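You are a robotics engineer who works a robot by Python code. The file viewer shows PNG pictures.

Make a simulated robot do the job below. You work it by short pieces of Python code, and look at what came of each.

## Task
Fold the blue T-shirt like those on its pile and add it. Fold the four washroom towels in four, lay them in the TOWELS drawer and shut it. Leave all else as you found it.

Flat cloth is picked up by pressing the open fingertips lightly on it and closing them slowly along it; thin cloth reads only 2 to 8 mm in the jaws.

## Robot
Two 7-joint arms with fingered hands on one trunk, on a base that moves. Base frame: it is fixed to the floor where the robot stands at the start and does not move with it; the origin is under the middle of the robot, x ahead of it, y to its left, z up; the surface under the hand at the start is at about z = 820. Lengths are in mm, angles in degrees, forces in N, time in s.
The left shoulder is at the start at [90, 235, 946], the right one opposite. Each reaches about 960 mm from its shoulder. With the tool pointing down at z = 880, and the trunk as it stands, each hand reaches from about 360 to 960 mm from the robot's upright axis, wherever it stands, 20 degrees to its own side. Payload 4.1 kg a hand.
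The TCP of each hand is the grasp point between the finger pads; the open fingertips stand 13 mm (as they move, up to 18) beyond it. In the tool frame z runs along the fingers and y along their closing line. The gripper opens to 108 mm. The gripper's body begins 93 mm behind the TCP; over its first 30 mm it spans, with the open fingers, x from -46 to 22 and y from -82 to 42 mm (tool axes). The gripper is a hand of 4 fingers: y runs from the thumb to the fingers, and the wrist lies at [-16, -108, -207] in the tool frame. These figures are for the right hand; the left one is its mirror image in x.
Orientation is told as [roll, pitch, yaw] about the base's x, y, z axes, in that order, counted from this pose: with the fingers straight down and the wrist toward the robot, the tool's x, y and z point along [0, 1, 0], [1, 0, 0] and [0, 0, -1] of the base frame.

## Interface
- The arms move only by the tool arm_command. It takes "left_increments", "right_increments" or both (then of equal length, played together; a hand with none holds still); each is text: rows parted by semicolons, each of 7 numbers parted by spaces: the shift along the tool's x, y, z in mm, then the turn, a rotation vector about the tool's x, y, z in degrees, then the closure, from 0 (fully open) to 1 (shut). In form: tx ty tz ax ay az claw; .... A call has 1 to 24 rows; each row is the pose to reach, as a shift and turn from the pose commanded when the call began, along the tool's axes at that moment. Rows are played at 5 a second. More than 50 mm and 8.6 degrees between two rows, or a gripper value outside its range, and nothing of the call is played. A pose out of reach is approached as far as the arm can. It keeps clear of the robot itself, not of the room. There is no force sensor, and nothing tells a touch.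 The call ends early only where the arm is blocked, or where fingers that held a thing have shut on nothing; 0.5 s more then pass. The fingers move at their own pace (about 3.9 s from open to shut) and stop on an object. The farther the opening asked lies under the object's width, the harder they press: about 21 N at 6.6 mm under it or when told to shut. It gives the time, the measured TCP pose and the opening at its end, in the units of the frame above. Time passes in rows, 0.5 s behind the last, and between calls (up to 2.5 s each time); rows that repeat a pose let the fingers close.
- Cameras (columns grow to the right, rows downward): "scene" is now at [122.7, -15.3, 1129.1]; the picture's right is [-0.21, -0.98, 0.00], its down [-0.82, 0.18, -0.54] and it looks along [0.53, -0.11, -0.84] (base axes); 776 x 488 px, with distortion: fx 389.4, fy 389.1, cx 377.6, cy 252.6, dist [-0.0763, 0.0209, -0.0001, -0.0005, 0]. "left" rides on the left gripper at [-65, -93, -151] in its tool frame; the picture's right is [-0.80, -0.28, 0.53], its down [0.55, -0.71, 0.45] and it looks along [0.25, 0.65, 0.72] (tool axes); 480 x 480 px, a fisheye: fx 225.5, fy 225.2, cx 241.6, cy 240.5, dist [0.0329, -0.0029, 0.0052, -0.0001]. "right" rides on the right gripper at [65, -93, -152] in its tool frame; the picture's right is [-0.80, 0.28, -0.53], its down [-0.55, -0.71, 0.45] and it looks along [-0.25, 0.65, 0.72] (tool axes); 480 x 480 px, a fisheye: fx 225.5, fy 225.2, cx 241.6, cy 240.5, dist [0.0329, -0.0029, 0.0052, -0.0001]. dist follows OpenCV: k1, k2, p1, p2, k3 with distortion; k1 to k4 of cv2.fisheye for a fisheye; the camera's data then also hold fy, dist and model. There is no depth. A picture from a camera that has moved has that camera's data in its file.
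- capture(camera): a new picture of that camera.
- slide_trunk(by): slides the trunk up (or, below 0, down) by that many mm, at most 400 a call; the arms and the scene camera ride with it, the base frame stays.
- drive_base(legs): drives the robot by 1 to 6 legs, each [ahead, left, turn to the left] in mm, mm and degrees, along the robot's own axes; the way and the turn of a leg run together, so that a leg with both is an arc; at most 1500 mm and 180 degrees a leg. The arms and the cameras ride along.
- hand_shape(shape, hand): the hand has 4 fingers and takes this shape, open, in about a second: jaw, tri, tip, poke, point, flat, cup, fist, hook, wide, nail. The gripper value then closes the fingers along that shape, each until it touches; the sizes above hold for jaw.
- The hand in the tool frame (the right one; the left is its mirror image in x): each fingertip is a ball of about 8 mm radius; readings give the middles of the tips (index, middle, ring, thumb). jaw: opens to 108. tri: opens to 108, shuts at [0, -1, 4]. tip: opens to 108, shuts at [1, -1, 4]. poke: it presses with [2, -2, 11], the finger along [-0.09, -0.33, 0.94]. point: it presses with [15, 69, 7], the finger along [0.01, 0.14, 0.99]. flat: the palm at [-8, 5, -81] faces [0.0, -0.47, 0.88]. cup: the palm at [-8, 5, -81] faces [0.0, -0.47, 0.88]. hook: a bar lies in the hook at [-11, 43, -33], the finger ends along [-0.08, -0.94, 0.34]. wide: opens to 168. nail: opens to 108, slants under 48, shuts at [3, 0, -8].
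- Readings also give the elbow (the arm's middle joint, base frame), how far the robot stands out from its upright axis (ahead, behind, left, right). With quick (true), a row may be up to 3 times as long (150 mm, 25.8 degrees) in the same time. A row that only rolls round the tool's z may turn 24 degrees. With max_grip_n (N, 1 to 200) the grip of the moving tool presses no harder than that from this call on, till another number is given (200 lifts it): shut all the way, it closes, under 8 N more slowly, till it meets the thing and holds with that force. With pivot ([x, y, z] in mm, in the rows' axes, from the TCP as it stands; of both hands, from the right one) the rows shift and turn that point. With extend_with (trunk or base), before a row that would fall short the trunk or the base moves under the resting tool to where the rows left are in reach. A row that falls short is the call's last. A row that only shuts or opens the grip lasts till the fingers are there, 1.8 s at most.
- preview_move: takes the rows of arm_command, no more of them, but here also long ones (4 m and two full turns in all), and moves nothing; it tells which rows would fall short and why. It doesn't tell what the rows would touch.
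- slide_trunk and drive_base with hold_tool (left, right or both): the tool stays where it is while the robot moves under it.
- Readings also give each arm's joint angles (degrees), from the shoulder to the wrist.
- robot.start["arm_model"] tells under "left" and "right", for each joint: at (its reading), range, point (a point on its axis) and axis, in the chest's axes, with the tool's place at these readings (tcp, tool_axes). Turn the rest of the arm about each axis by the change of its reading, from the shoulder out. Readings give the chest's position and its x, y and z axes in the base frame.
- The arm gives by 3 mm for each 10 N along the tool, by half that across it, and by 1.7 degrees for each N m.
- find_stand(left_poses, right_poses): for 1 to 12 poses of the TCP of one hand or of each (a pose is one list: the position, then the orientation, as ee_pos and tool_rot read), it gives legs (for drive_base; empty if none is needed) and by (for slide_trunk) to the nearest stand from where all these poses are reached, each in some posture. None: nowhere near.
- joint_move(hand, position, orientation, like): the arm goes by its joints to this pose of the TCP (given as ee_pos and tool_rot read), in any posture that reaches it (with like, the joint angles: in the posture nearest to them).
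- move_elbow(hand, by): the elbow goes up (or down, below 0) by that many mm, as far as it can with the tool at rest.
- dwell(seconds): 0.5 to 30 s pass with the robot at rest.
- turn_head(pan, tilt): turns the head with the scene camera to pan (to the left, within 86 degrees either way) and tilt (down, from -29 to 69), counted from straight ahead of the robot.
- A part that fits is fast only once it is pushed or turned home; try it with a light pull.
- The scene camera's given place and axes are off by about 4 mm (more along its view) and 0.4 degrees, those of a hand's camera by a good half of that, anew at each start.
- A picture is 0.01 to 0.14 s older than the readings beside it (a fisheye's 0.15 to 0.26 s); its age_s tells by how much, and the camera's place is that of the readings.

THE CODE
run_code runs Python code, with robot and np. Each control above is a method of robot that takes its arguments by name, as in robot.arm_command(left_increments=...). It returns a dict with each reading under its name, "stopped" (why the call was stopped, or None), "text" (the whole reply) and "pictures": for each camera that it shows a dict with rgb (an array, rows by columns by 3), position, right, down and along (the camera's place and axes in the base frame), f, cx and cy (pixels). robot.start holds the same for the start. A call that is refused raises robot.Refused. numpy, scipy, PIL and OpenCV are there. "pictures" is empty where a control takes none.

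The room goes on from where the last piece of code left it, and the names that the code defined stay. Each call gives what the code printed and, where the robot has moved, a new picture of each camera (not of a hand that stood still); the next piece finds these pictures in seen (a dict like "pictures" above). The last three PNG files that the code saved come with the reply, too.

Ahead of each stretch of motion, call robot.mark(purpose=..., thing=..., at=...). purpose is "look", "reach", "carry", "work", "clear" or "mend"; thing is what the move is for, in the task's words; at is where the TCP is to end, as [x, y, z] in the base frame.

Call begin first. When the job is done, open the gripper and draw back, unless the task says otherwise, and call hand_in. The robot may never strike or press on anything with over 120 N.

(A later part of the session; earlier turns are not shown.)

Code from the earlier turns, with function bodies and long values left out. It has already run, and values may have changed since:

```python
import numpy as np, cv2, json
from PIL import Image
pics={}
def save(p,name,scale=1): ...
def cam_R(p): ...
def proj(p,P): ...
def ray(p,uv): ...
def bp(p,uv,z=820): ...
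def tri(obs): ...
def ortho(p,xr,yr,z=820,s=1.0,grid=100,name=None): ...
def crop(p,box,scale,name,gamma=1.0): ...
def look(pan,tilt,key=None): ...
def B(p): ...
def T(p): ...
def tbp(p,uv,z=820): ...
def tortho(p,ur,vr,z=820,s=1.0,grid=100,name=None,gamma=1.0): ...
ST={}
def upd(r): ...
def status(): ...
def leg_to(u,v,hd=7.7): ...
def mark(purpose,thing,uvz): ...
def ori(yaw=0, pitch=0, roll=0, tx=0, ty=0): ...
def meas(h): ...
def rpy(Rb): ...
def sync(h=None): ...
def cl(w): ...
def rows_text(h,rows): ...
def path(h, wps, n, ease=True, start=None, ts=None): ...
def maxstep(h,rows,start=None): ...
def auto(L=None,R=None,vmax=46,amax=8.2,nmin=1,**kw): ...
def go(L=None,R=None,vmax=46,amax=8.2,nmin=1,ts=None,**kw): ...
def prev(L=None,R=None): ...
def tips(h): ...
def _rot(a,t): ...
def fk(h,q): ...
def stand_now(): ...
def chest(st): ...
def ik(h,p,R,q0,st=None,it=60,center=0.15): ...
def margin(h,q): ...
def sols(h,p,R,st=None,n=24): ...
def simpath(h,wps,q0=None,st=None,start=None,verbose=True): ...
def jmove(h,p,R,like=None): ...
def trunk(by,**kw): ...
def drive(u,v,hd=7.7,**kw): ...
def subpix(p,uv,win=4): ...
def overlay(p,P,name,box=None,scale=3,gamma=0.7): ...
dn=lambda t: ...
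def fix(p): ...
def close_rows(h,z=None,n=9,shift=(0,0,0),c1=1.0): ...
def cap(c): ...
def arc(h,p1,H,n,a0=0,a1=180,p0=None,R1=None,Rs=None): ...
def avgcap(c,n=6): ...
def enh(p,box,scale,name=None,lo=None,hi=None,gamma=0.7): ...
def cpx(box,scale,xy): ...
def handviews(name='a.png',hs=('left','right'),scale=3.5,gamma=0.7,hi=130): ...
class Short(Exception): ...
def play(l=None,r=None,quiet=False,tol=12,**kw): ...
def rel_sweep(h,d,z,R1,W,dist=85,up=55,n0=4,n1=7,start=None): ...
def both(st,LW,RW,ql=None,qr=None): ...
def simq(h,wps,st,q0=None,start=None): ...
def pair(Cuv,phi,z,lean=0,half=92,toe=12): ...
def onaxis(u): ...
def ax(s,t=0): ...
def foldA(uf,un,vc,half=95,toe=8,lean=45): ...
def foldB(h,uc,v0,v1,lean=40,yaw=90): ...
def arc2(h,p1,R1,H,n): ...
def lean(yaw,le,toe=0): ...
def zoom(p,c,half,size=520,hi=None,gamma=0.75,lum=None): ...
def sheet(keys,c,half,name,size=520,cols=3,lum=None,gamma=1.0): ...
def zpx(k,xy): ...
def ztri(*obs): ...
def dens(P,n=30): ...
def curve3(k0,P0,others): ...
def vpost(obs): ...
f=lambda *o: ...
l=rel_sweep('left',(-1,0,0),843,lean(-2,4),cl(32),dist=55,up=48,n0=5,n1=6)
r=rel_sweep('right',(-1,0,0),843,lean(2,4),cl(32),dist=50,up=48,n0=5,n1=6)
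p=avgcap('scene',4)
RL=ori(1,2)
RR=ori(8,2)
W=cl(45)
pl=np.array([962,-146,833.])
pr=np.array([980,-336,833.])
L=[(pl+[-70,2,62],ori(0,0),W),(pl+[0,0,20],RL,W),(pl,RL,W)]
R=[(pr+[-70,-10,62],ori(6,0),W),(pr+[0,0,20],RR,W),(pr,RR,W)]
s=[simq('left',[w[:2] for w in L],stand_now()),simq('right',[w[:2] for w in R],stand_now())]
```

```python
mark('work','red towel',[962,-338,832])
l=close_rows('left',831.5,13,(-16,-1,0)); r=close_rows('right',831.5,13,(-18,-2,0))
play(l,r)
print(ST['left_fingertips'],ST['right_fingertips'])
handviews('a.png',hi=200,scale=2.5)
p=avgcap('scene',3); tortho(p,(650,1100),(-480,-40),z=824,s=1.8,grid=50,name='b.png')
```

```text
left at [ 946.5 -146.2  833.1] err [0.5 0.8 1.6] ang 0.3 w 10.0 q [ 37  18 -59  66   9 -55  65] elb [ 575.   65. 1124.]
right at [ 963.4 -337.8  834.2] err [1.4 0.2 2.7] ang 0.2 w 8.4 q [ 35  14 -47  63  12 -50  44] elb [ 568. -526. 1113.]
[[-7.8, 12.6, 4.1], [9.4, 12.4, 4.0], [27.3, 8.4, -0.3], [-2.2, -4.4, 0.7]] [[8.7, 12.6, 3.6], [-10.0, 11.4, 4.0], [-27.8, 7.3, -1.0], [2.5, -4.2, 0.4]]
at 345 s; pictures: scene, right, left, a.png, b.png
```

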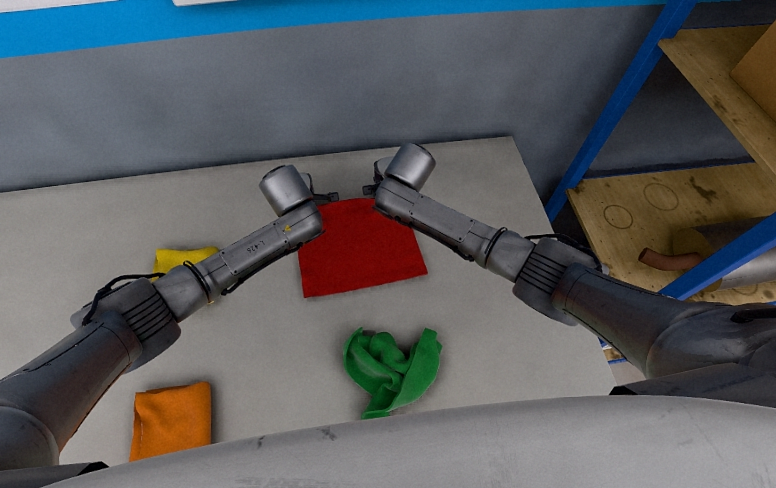

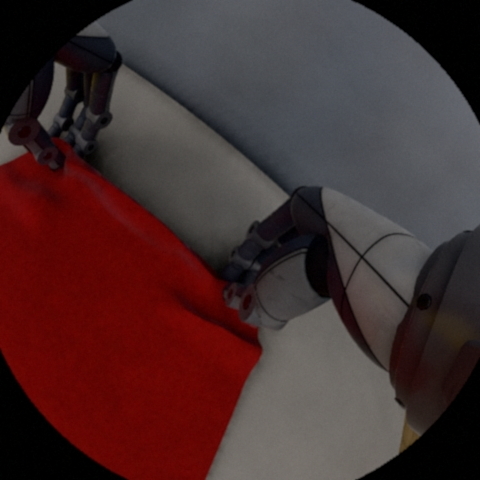

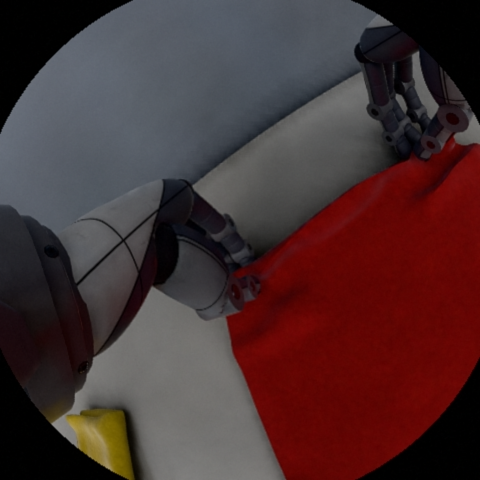

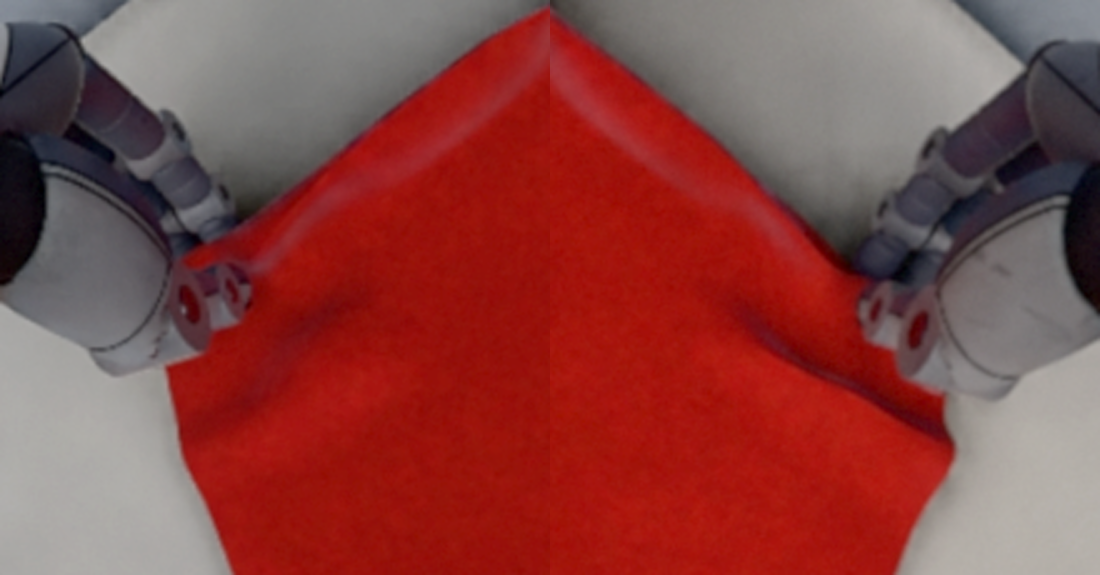

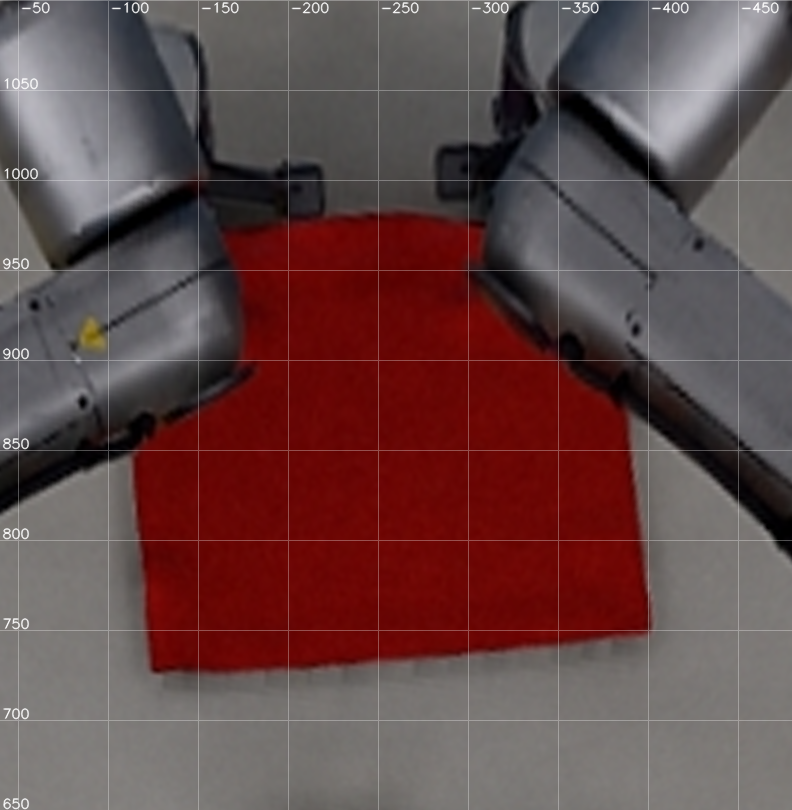

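```python
l=arc2('left',[779,-165,855],lean(5,36,-4),60,12); r=arc2('right',[794,-357,855],lean(5,36,3),60,12)
mark('work','red towel',[794,-357,855])
play(l,r)
p=avgcap('scene',3); tortho(p,(650,1000),(-480,-40),z=830,s=1.8,grid=50,name='b.png',gamma=0.8)
Image.fromarray(np.hstack([enh(avgcap('left',3),(200,100,480,400),2.4,hi=170),enh(avgcap('right',3),(0,100,280,400),2.4,hi=170)])).save('a.png')
```

```text
left at [ 778.6 -164.5  854.8] err [-0.4  0.5 -0.2] ang 0.4 w 7.2 q [ 11  23 -68  84 -62 -62 104] elb [ 408.  117. 1054.]
right at [ 794.9 -357.1  855.6] err [ 0.9 -0.1  0.6] ang 0.2 w 2.0 q [ -7  13 -31  84 -82 -21  95] elb [ 299. -547. 1032.]
at 349 s; pictures: scene, right, left, b.png, a.png
```

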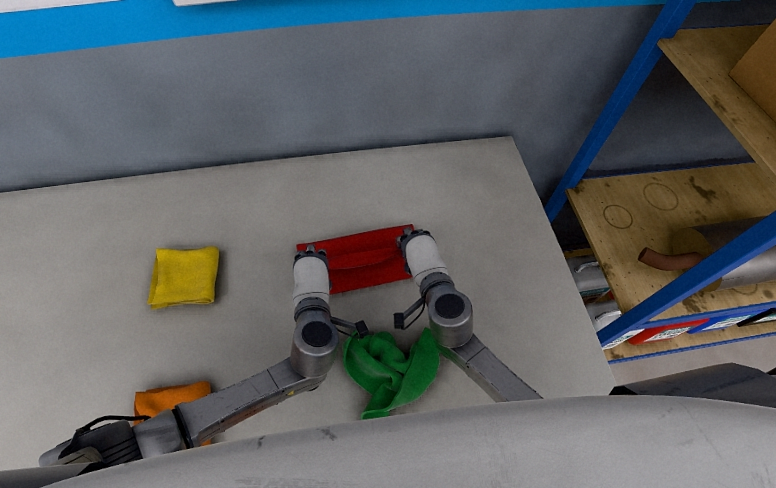

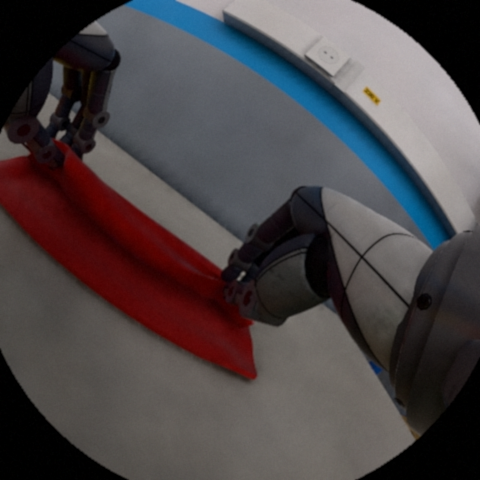

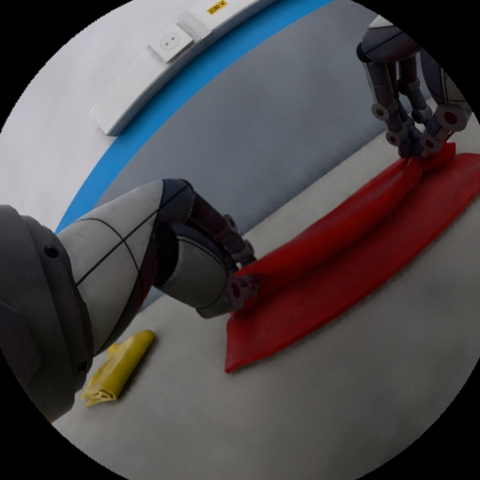

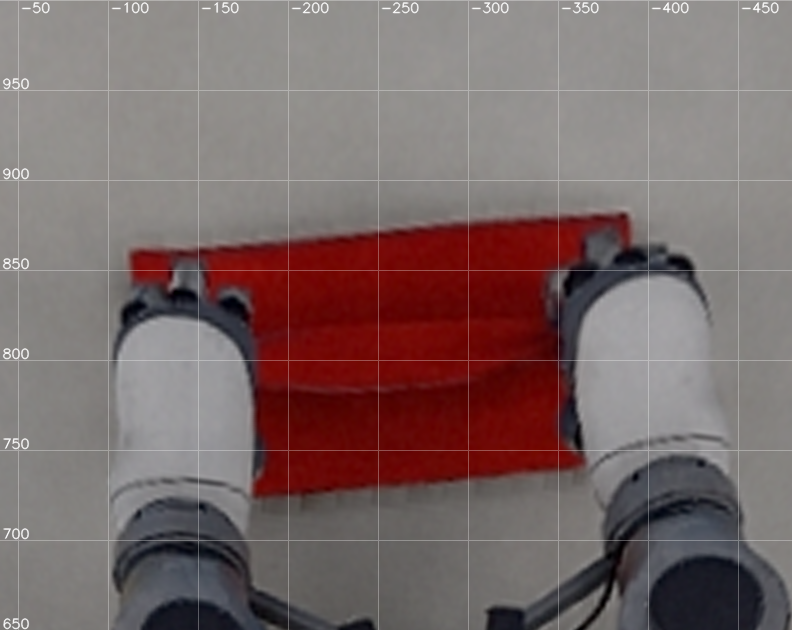

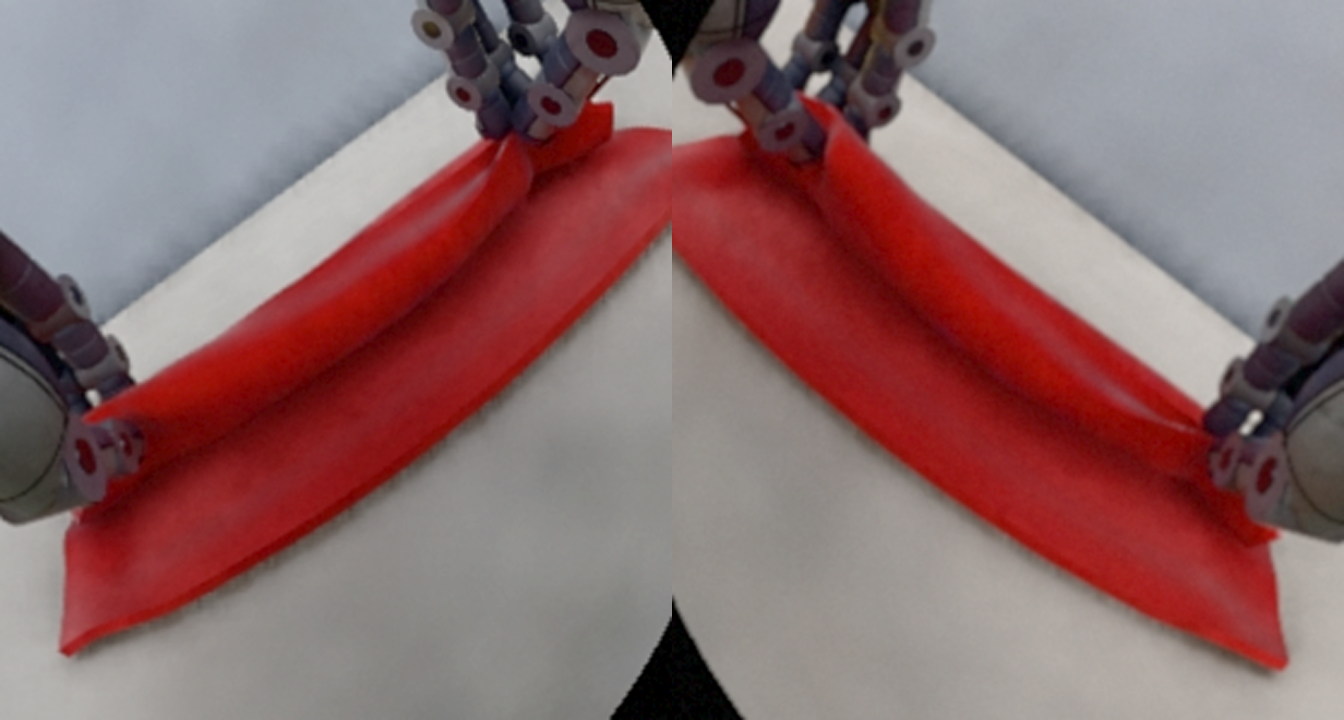

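```python
mark('work','red towel',[705,-365,897])
d=(-0.996,-0.087,0)
l=rel_sweep('left',d,846.5,lean(5,4,-4),cl(34),dist=75,up=50,n0=5,n1=7)
r=rel_sweep('right',d,846.5,lean(5,4,3),cl(34),dist=75,up=50,n0=5,n1=7)
play(l,r)
pics['xl7'],pics['xr7']=avgcap('left',3),avgcap('right',3)
Image.fromarray(np.hstack([enh(pics['xl7'],(180,100,480,420),2.4,hi=180),enh(pics['xr7'],(0,100,300,420),2.4,hi=180)])).save('a.png')
p=avgcap('scene',3); tortho(p,(650,1000),(-480,-40),z=830,s=1.8,grid=50,name='b.png',gamma=0.8)
```

```text
left at [ 689.  -171.9  896.5] err [-0.4  1.   0. ] ang 0.2 w 34.8 q [ 10  24 -65 114 -21 -82  72] elb [ 397.  130. 1056.]
right at [ 704.5 -364.3  896.6] err [0.2 0.5 0.1] ang 0.4 w 32.8 q [ -1  25 -48 117 -15 -69  49] elb [ 334. -618. 1052.]
at 352 s; pictures: scene, right, left, a.png, b.png
```

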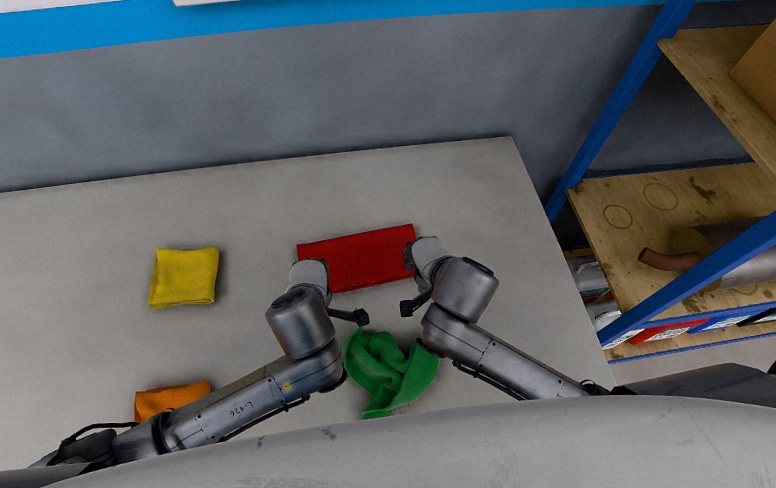

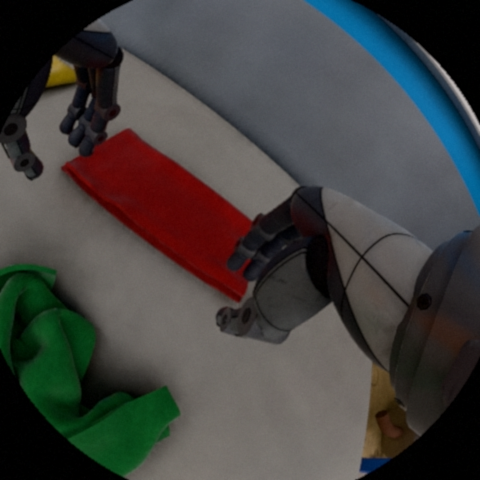

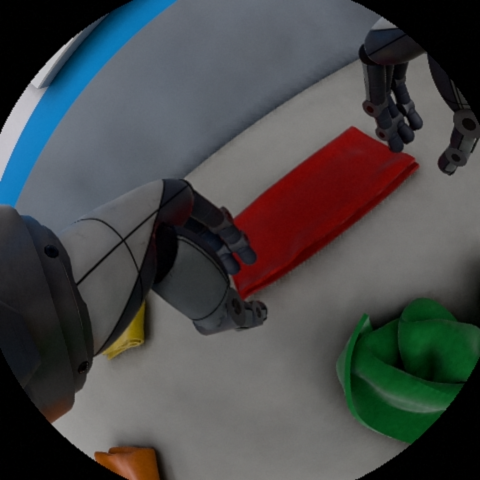

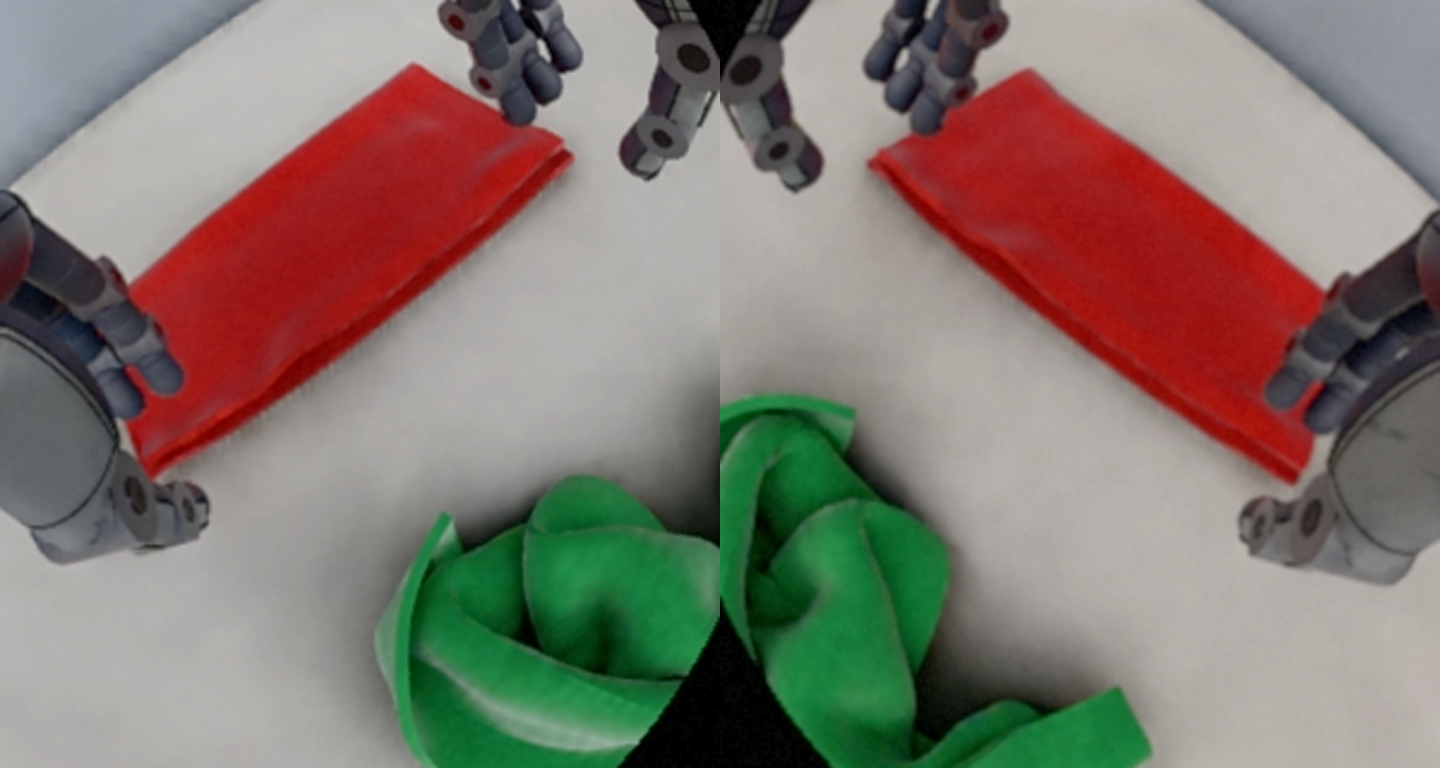

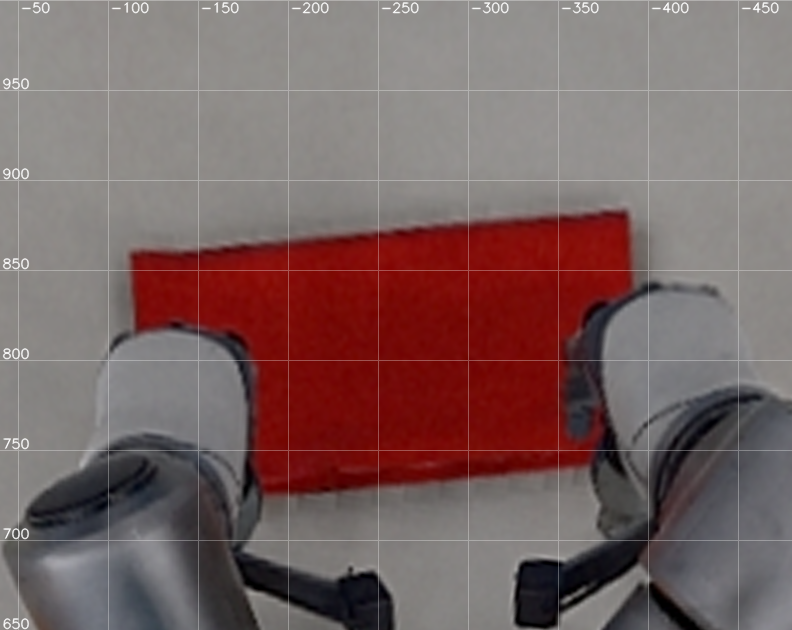

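```python
Rg=lean(95,-4); W=cl(56)
pr=np.array([786,-146,835.3])
R=[([745,-250,918],lean(52,0),cl(48)),(pr+[0,-4,32],Rg,W),(pr,Rg,W)]
L=[([660,-60,925],lean(-12,4),cl(40)),([640,0,935],lean(-28,4),cl(46)),([635,15,938],lean(-34,4),cl(46))]
s=simq('right',[w[:2] for w in R]+[([795,-250,930],lean(95,20)),([803,-325,868],lean(95,38)),([803,-325,862],lean(95,4)),([810,-420,900],lean(95,4))],stand_now()); s2=simq('left',[w[:2] for w in L],stand_now()); print(s,s2)
assert s[0]<3 and s2[0]<3
mark('reach','red towel',pr)
go(L,R,vmax=42)
print(tips('right'))
handviews('a.png',hs=('right',),hi=190,scale=2.5)
p=avgcap('scene',3); tortho(p,(650,1000),(-480,-40),z=830,s=1.8,grid=50,name='b.png',gamma=0.8)
pics['xl8']=avgcap('left',4); pics['xr8']=avgcap('right',4)
```

```text
(0, 37) (0, 13)
left at [634.8  16.4 937.4] err [-0.2  1.4 -0.6] ang 0.0 w 45.6 q [  4  70 -62 130  -4 -36  56] elb [ 350.  350. 1255.]
right at [ 786.7 -145.1  835.7] err [0.7 0.9 0.4] ang 0.2 w 55.2 q [ 48  15 -74  77  67 -48 -32] elb [ 624. -506. 1163.]
[[ 776.2 -111.4  829.7]
 [ 794.2 -109.2  828.7]
 [ 811.3 -107.2  833.1]
 [ 792.7 -181.   835.6]]
at 356 s; pictures: scene, right, left, a.png, b.png
```

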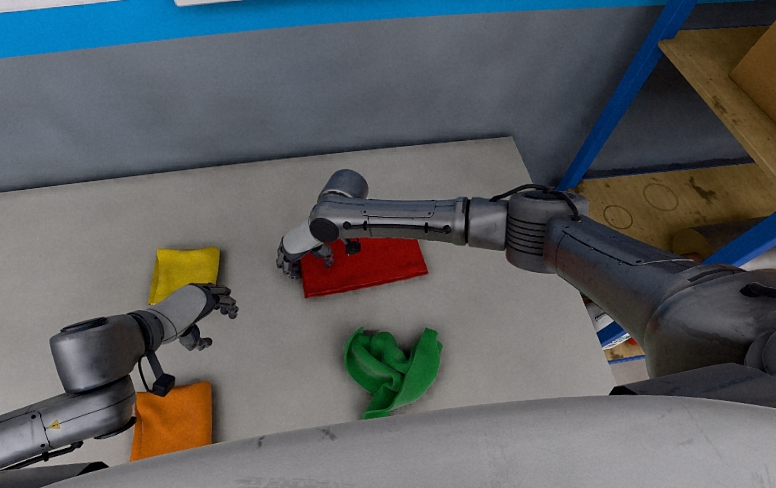

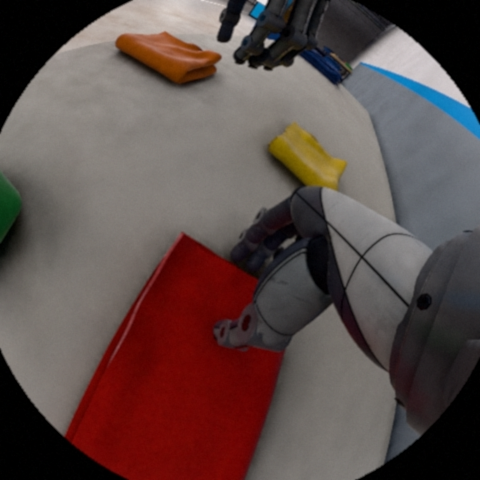

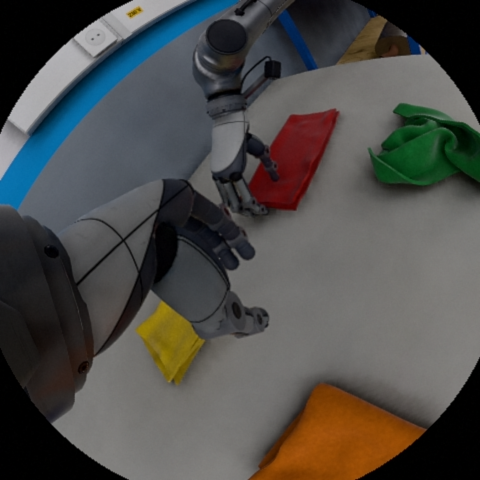

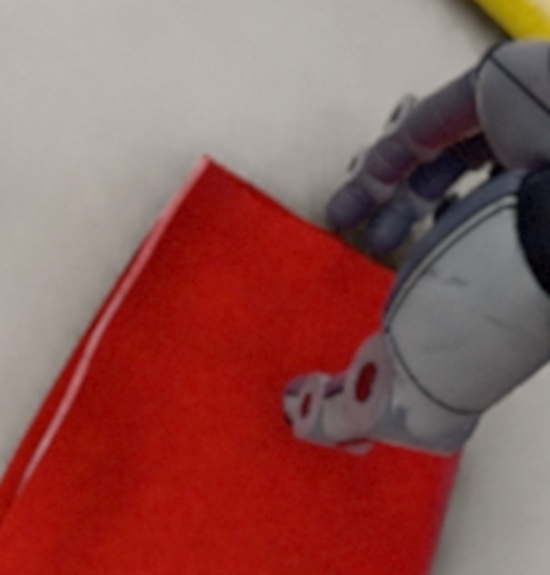

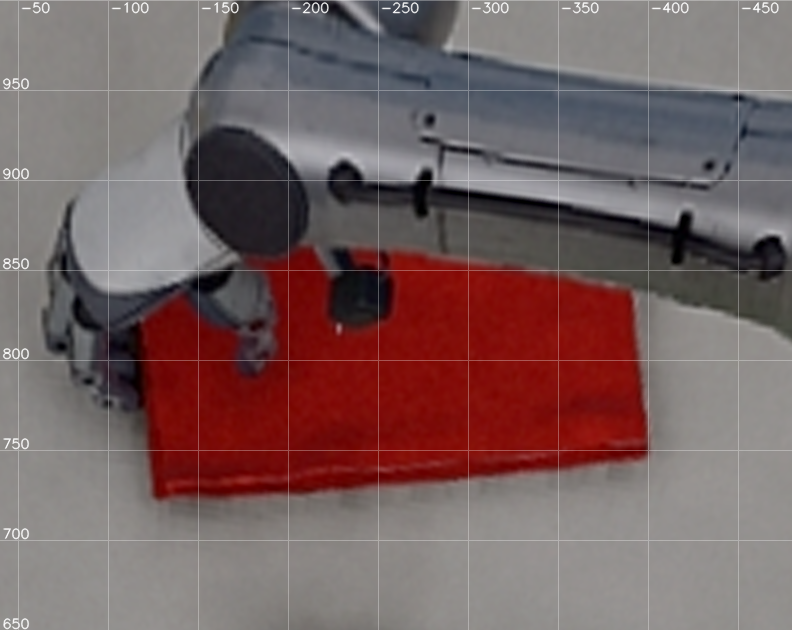

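```python
mark('work','red towel',[788,-167,833])
r=close_rows('right',832.5,15,(2,-21,0))
play(None,r)
print(ST['right_fingertips'])
a=enh(avgcap('right',3),(100,170,320,400),3,hi=190); b=enh(avgcap('left',3),(190,80,410,310),3,hi=190)
Image.fromarray(np.hstack([a,b])).save('a.png')
p=avgcap('scene',3); tortho(p,(650,1000),(-480,-40),z=830,s=1.8,grid=50,name='b.png',gamma=0.8)
```

```text
right at [ 789.  -165.8  834.8] err [1.  1.2 2.3] ang 0.2 w 13.6 q [ 47  18 -74  78  68 -48 -34] elb [ 623. -523. 1164.]
[[7.5, 14.1, 3.3], [-10.6, 15.7, 3.6], [-28.5, 11.6, 1.3], [2.0, -6.1, -0.4]]
at 359 s; pictures: scene, right, a.png, b.png
```

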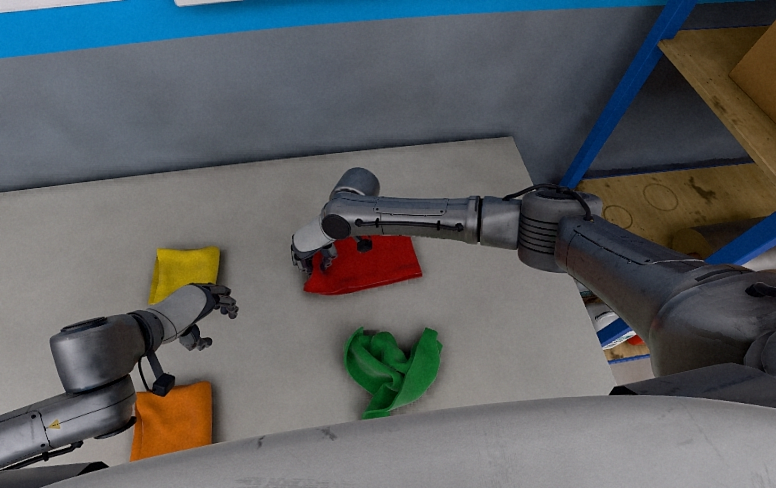

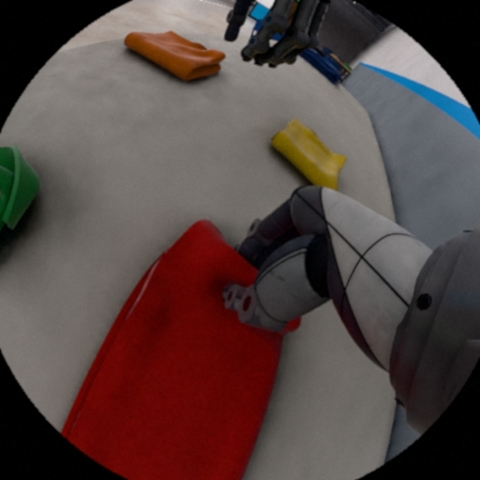

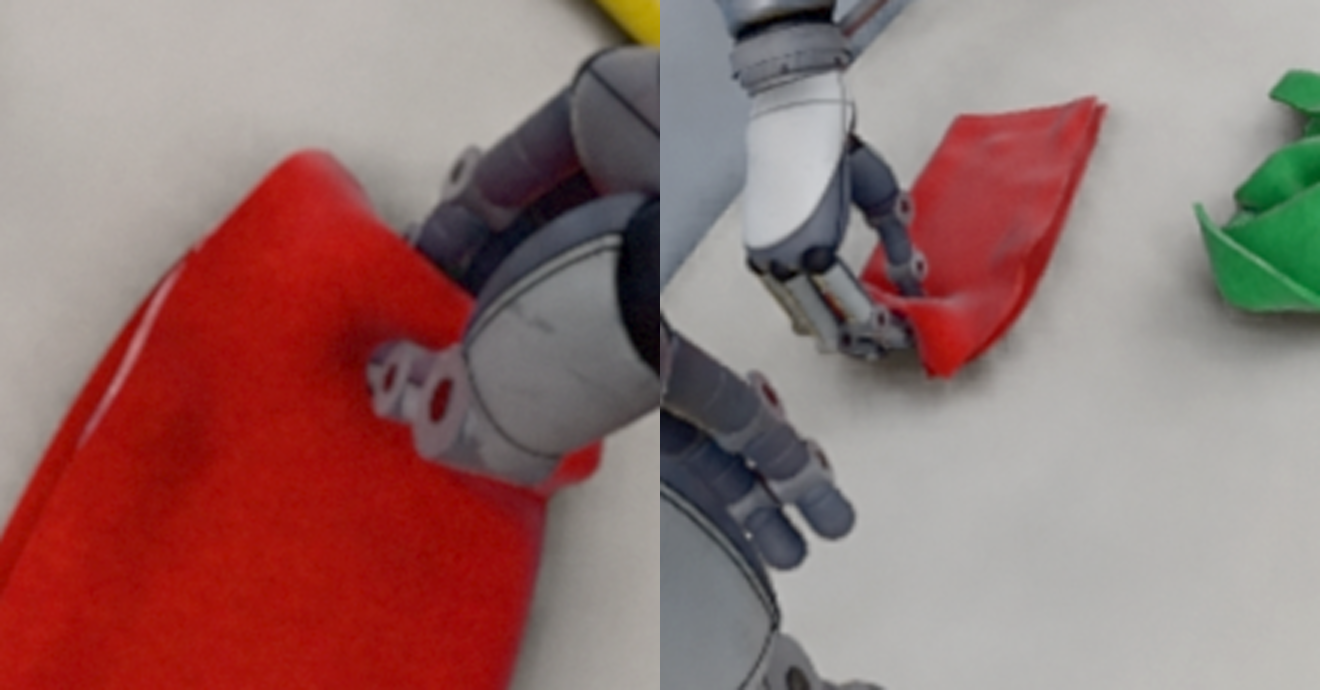

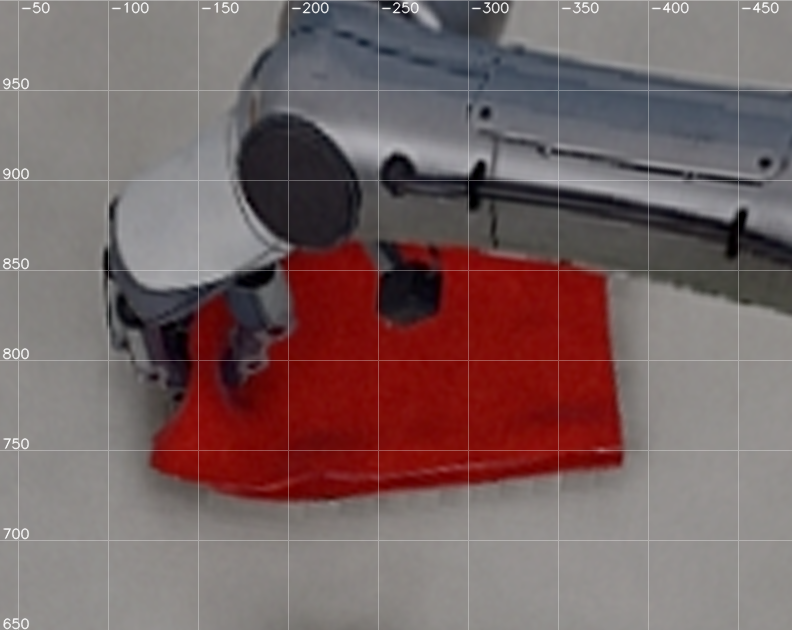

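```python
r=arc2('right',[801,-325,863],lean(95,36),58,12)
mark('work','red towel',[801,-325,863])
play(None,r)
a=enh(avgcap('right',3),(80,190,320,420),3,hi=190,name='a.png')
p=avgcap('scene',3); tortho(p,(650,1000),(-480,-40),z=835,s=1.8,grid=50,name='b.png',gamma=0.8)
```

```text
right at [ 801.5 -325.   863.4] err [ 0.5 -0.   0.4] ang 0.1 w 7.2 q [ 31  30 -39  64 121 -67 -98] elb [ 547. -628. 1133.]
at 362 s; pictures: scene, right, a.png, b.png
```

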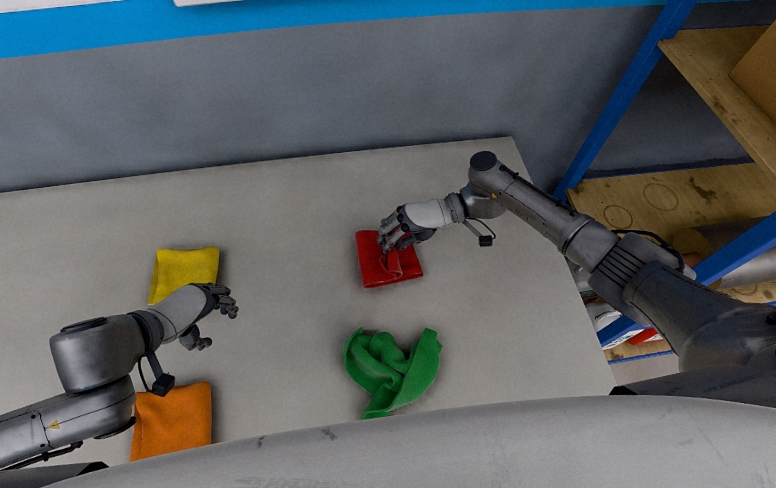

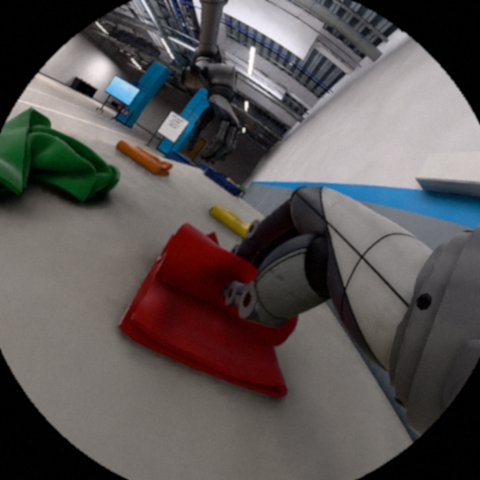

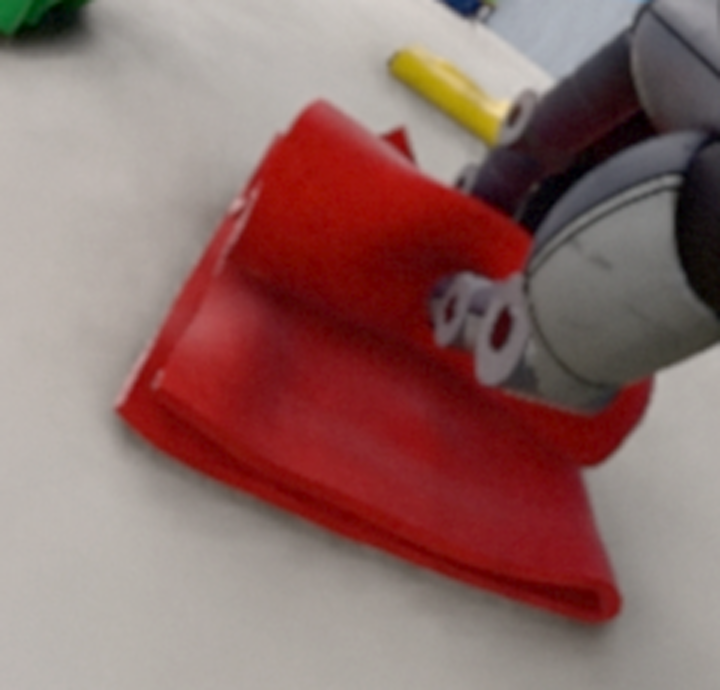

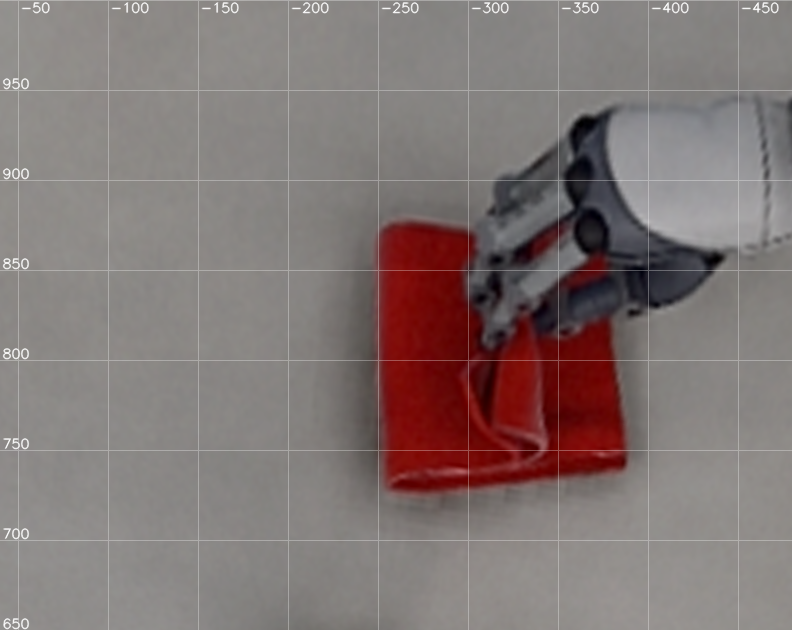

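```python
mark('work','red towel',[809,-420,908])
r=rel_sweep('right',(0.087,-0.996,0),855,lean(95,4),cl(38),dist=80,up=53,n0=6,n1=7)
play(None,r)
p=avgcap('scene',6); pics['x9']=p; tortho(p,(400,1000),(-520,0),z=835,s=1.6,grid=50,name='b.png',gamma=0.8)
pics['xr9']=avgcap('right',4); enh(pics['xr9'],(60,150,300,400),3,hi=190,name='a.png');
```

```text
right at [ 809.9 -420.1  908.4] err [ 0.6 -0.5  0.4] ang 0.2 w 39.6 q [ 40  49 -59  94  97 -53 -62] elb [ 565. -721. 1229.]
at 366 s; pictures: scene, right, b.png, a.png
```

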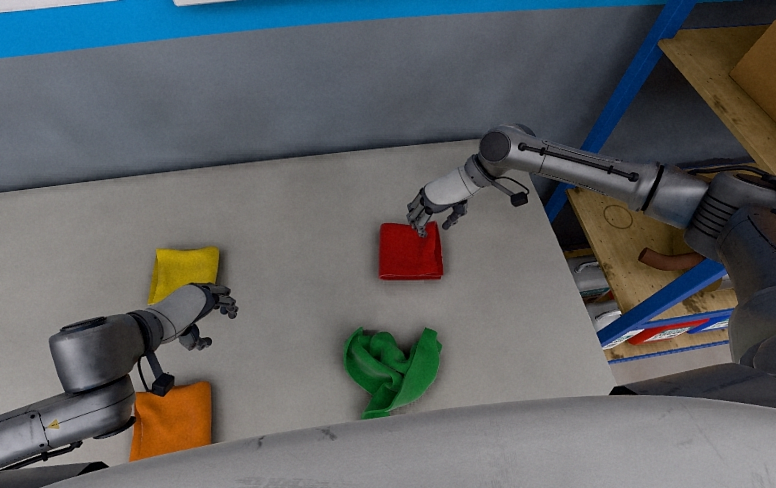

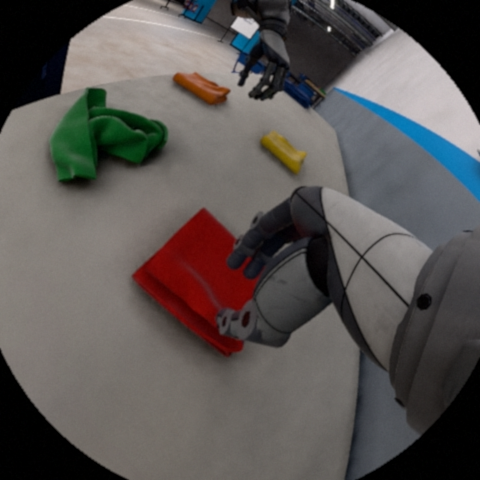

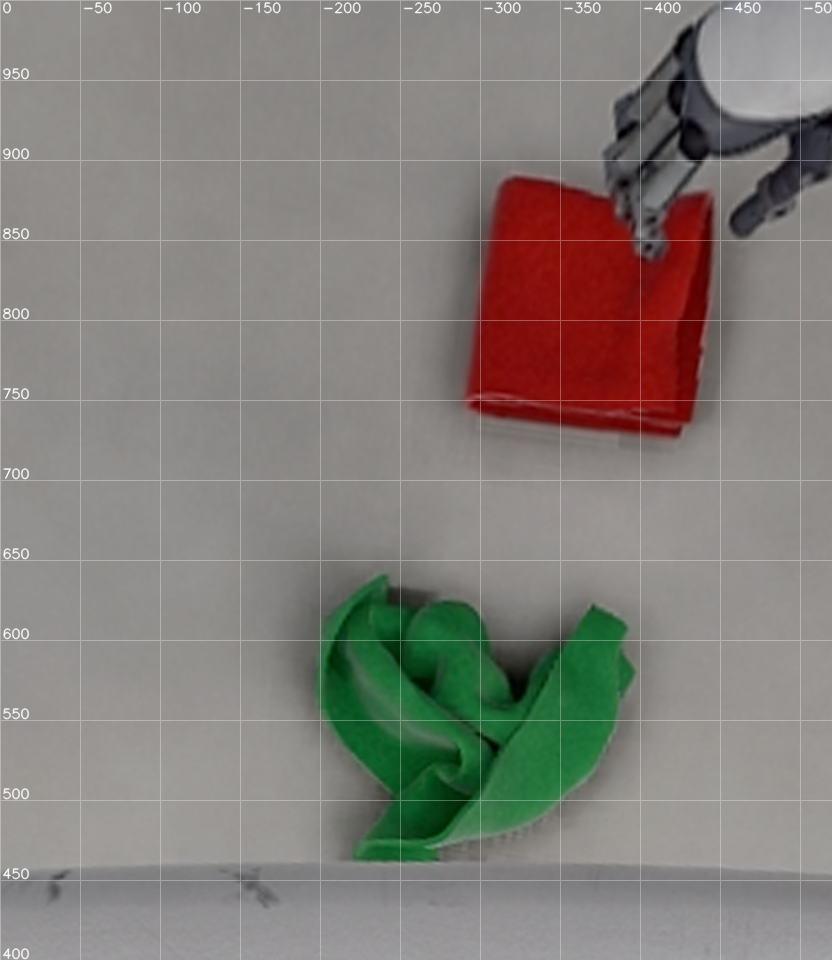

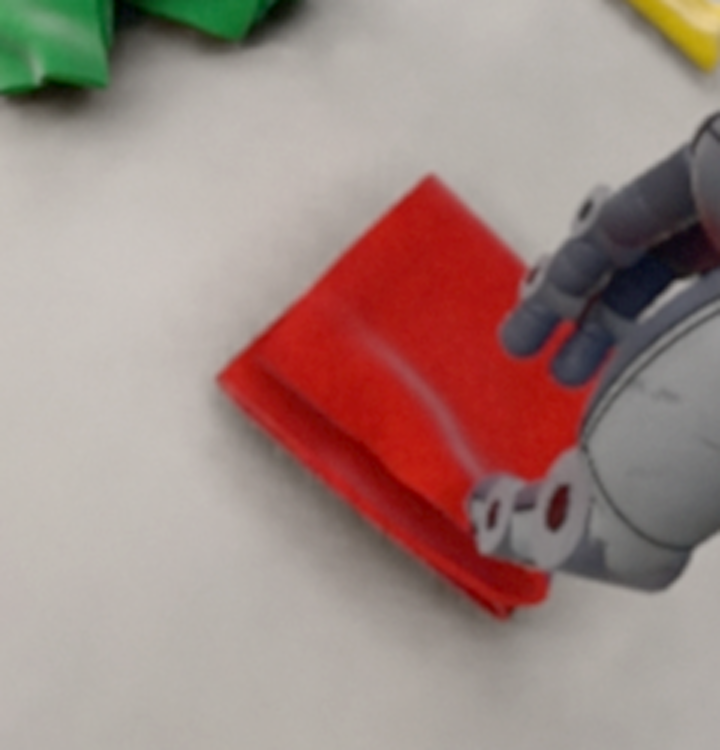

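```python
mark('reach','green towel',[660,-420,908])
r=drive(100,-240); print(r['stopped']); status()
pics['y0']=avgcap('scene',8); pics['yl0']=avgcap('left',6); pics['yr0']=avgcap('right',6)
sheet(['y0','yl0','yr0','xr9'],(540,-295,840),135,'a.png',size=760,cols=2,lum=1,gamma=1.15)
tortho(pics['y0'],(380,780),(-480,-100),z=840,s=2.2,grid=50,name='b.png',gamma=0.8);
```

```text
None
left uvz [484.2  11.7 937.8] rot [0.1, -4.0, -26.4] w 45.6 q [  4.  70. -62. 130.  -3. -36.  56.] elb [ 200.  347. 1255.]
right uvz [ 658.3 -423.8  908.6] rot [-0.2, -4.1, 102.6] w 39.6 q [ 40.  49. -59.  93.  97. -53. -62.] elb [ 415. -725. 1229.]
base uv [  96. -240.] hd 8.0 chest z 1409.1 t 367.8 stopped None
at 368 s; pictures: scene, right, left, a.png, b.png
```

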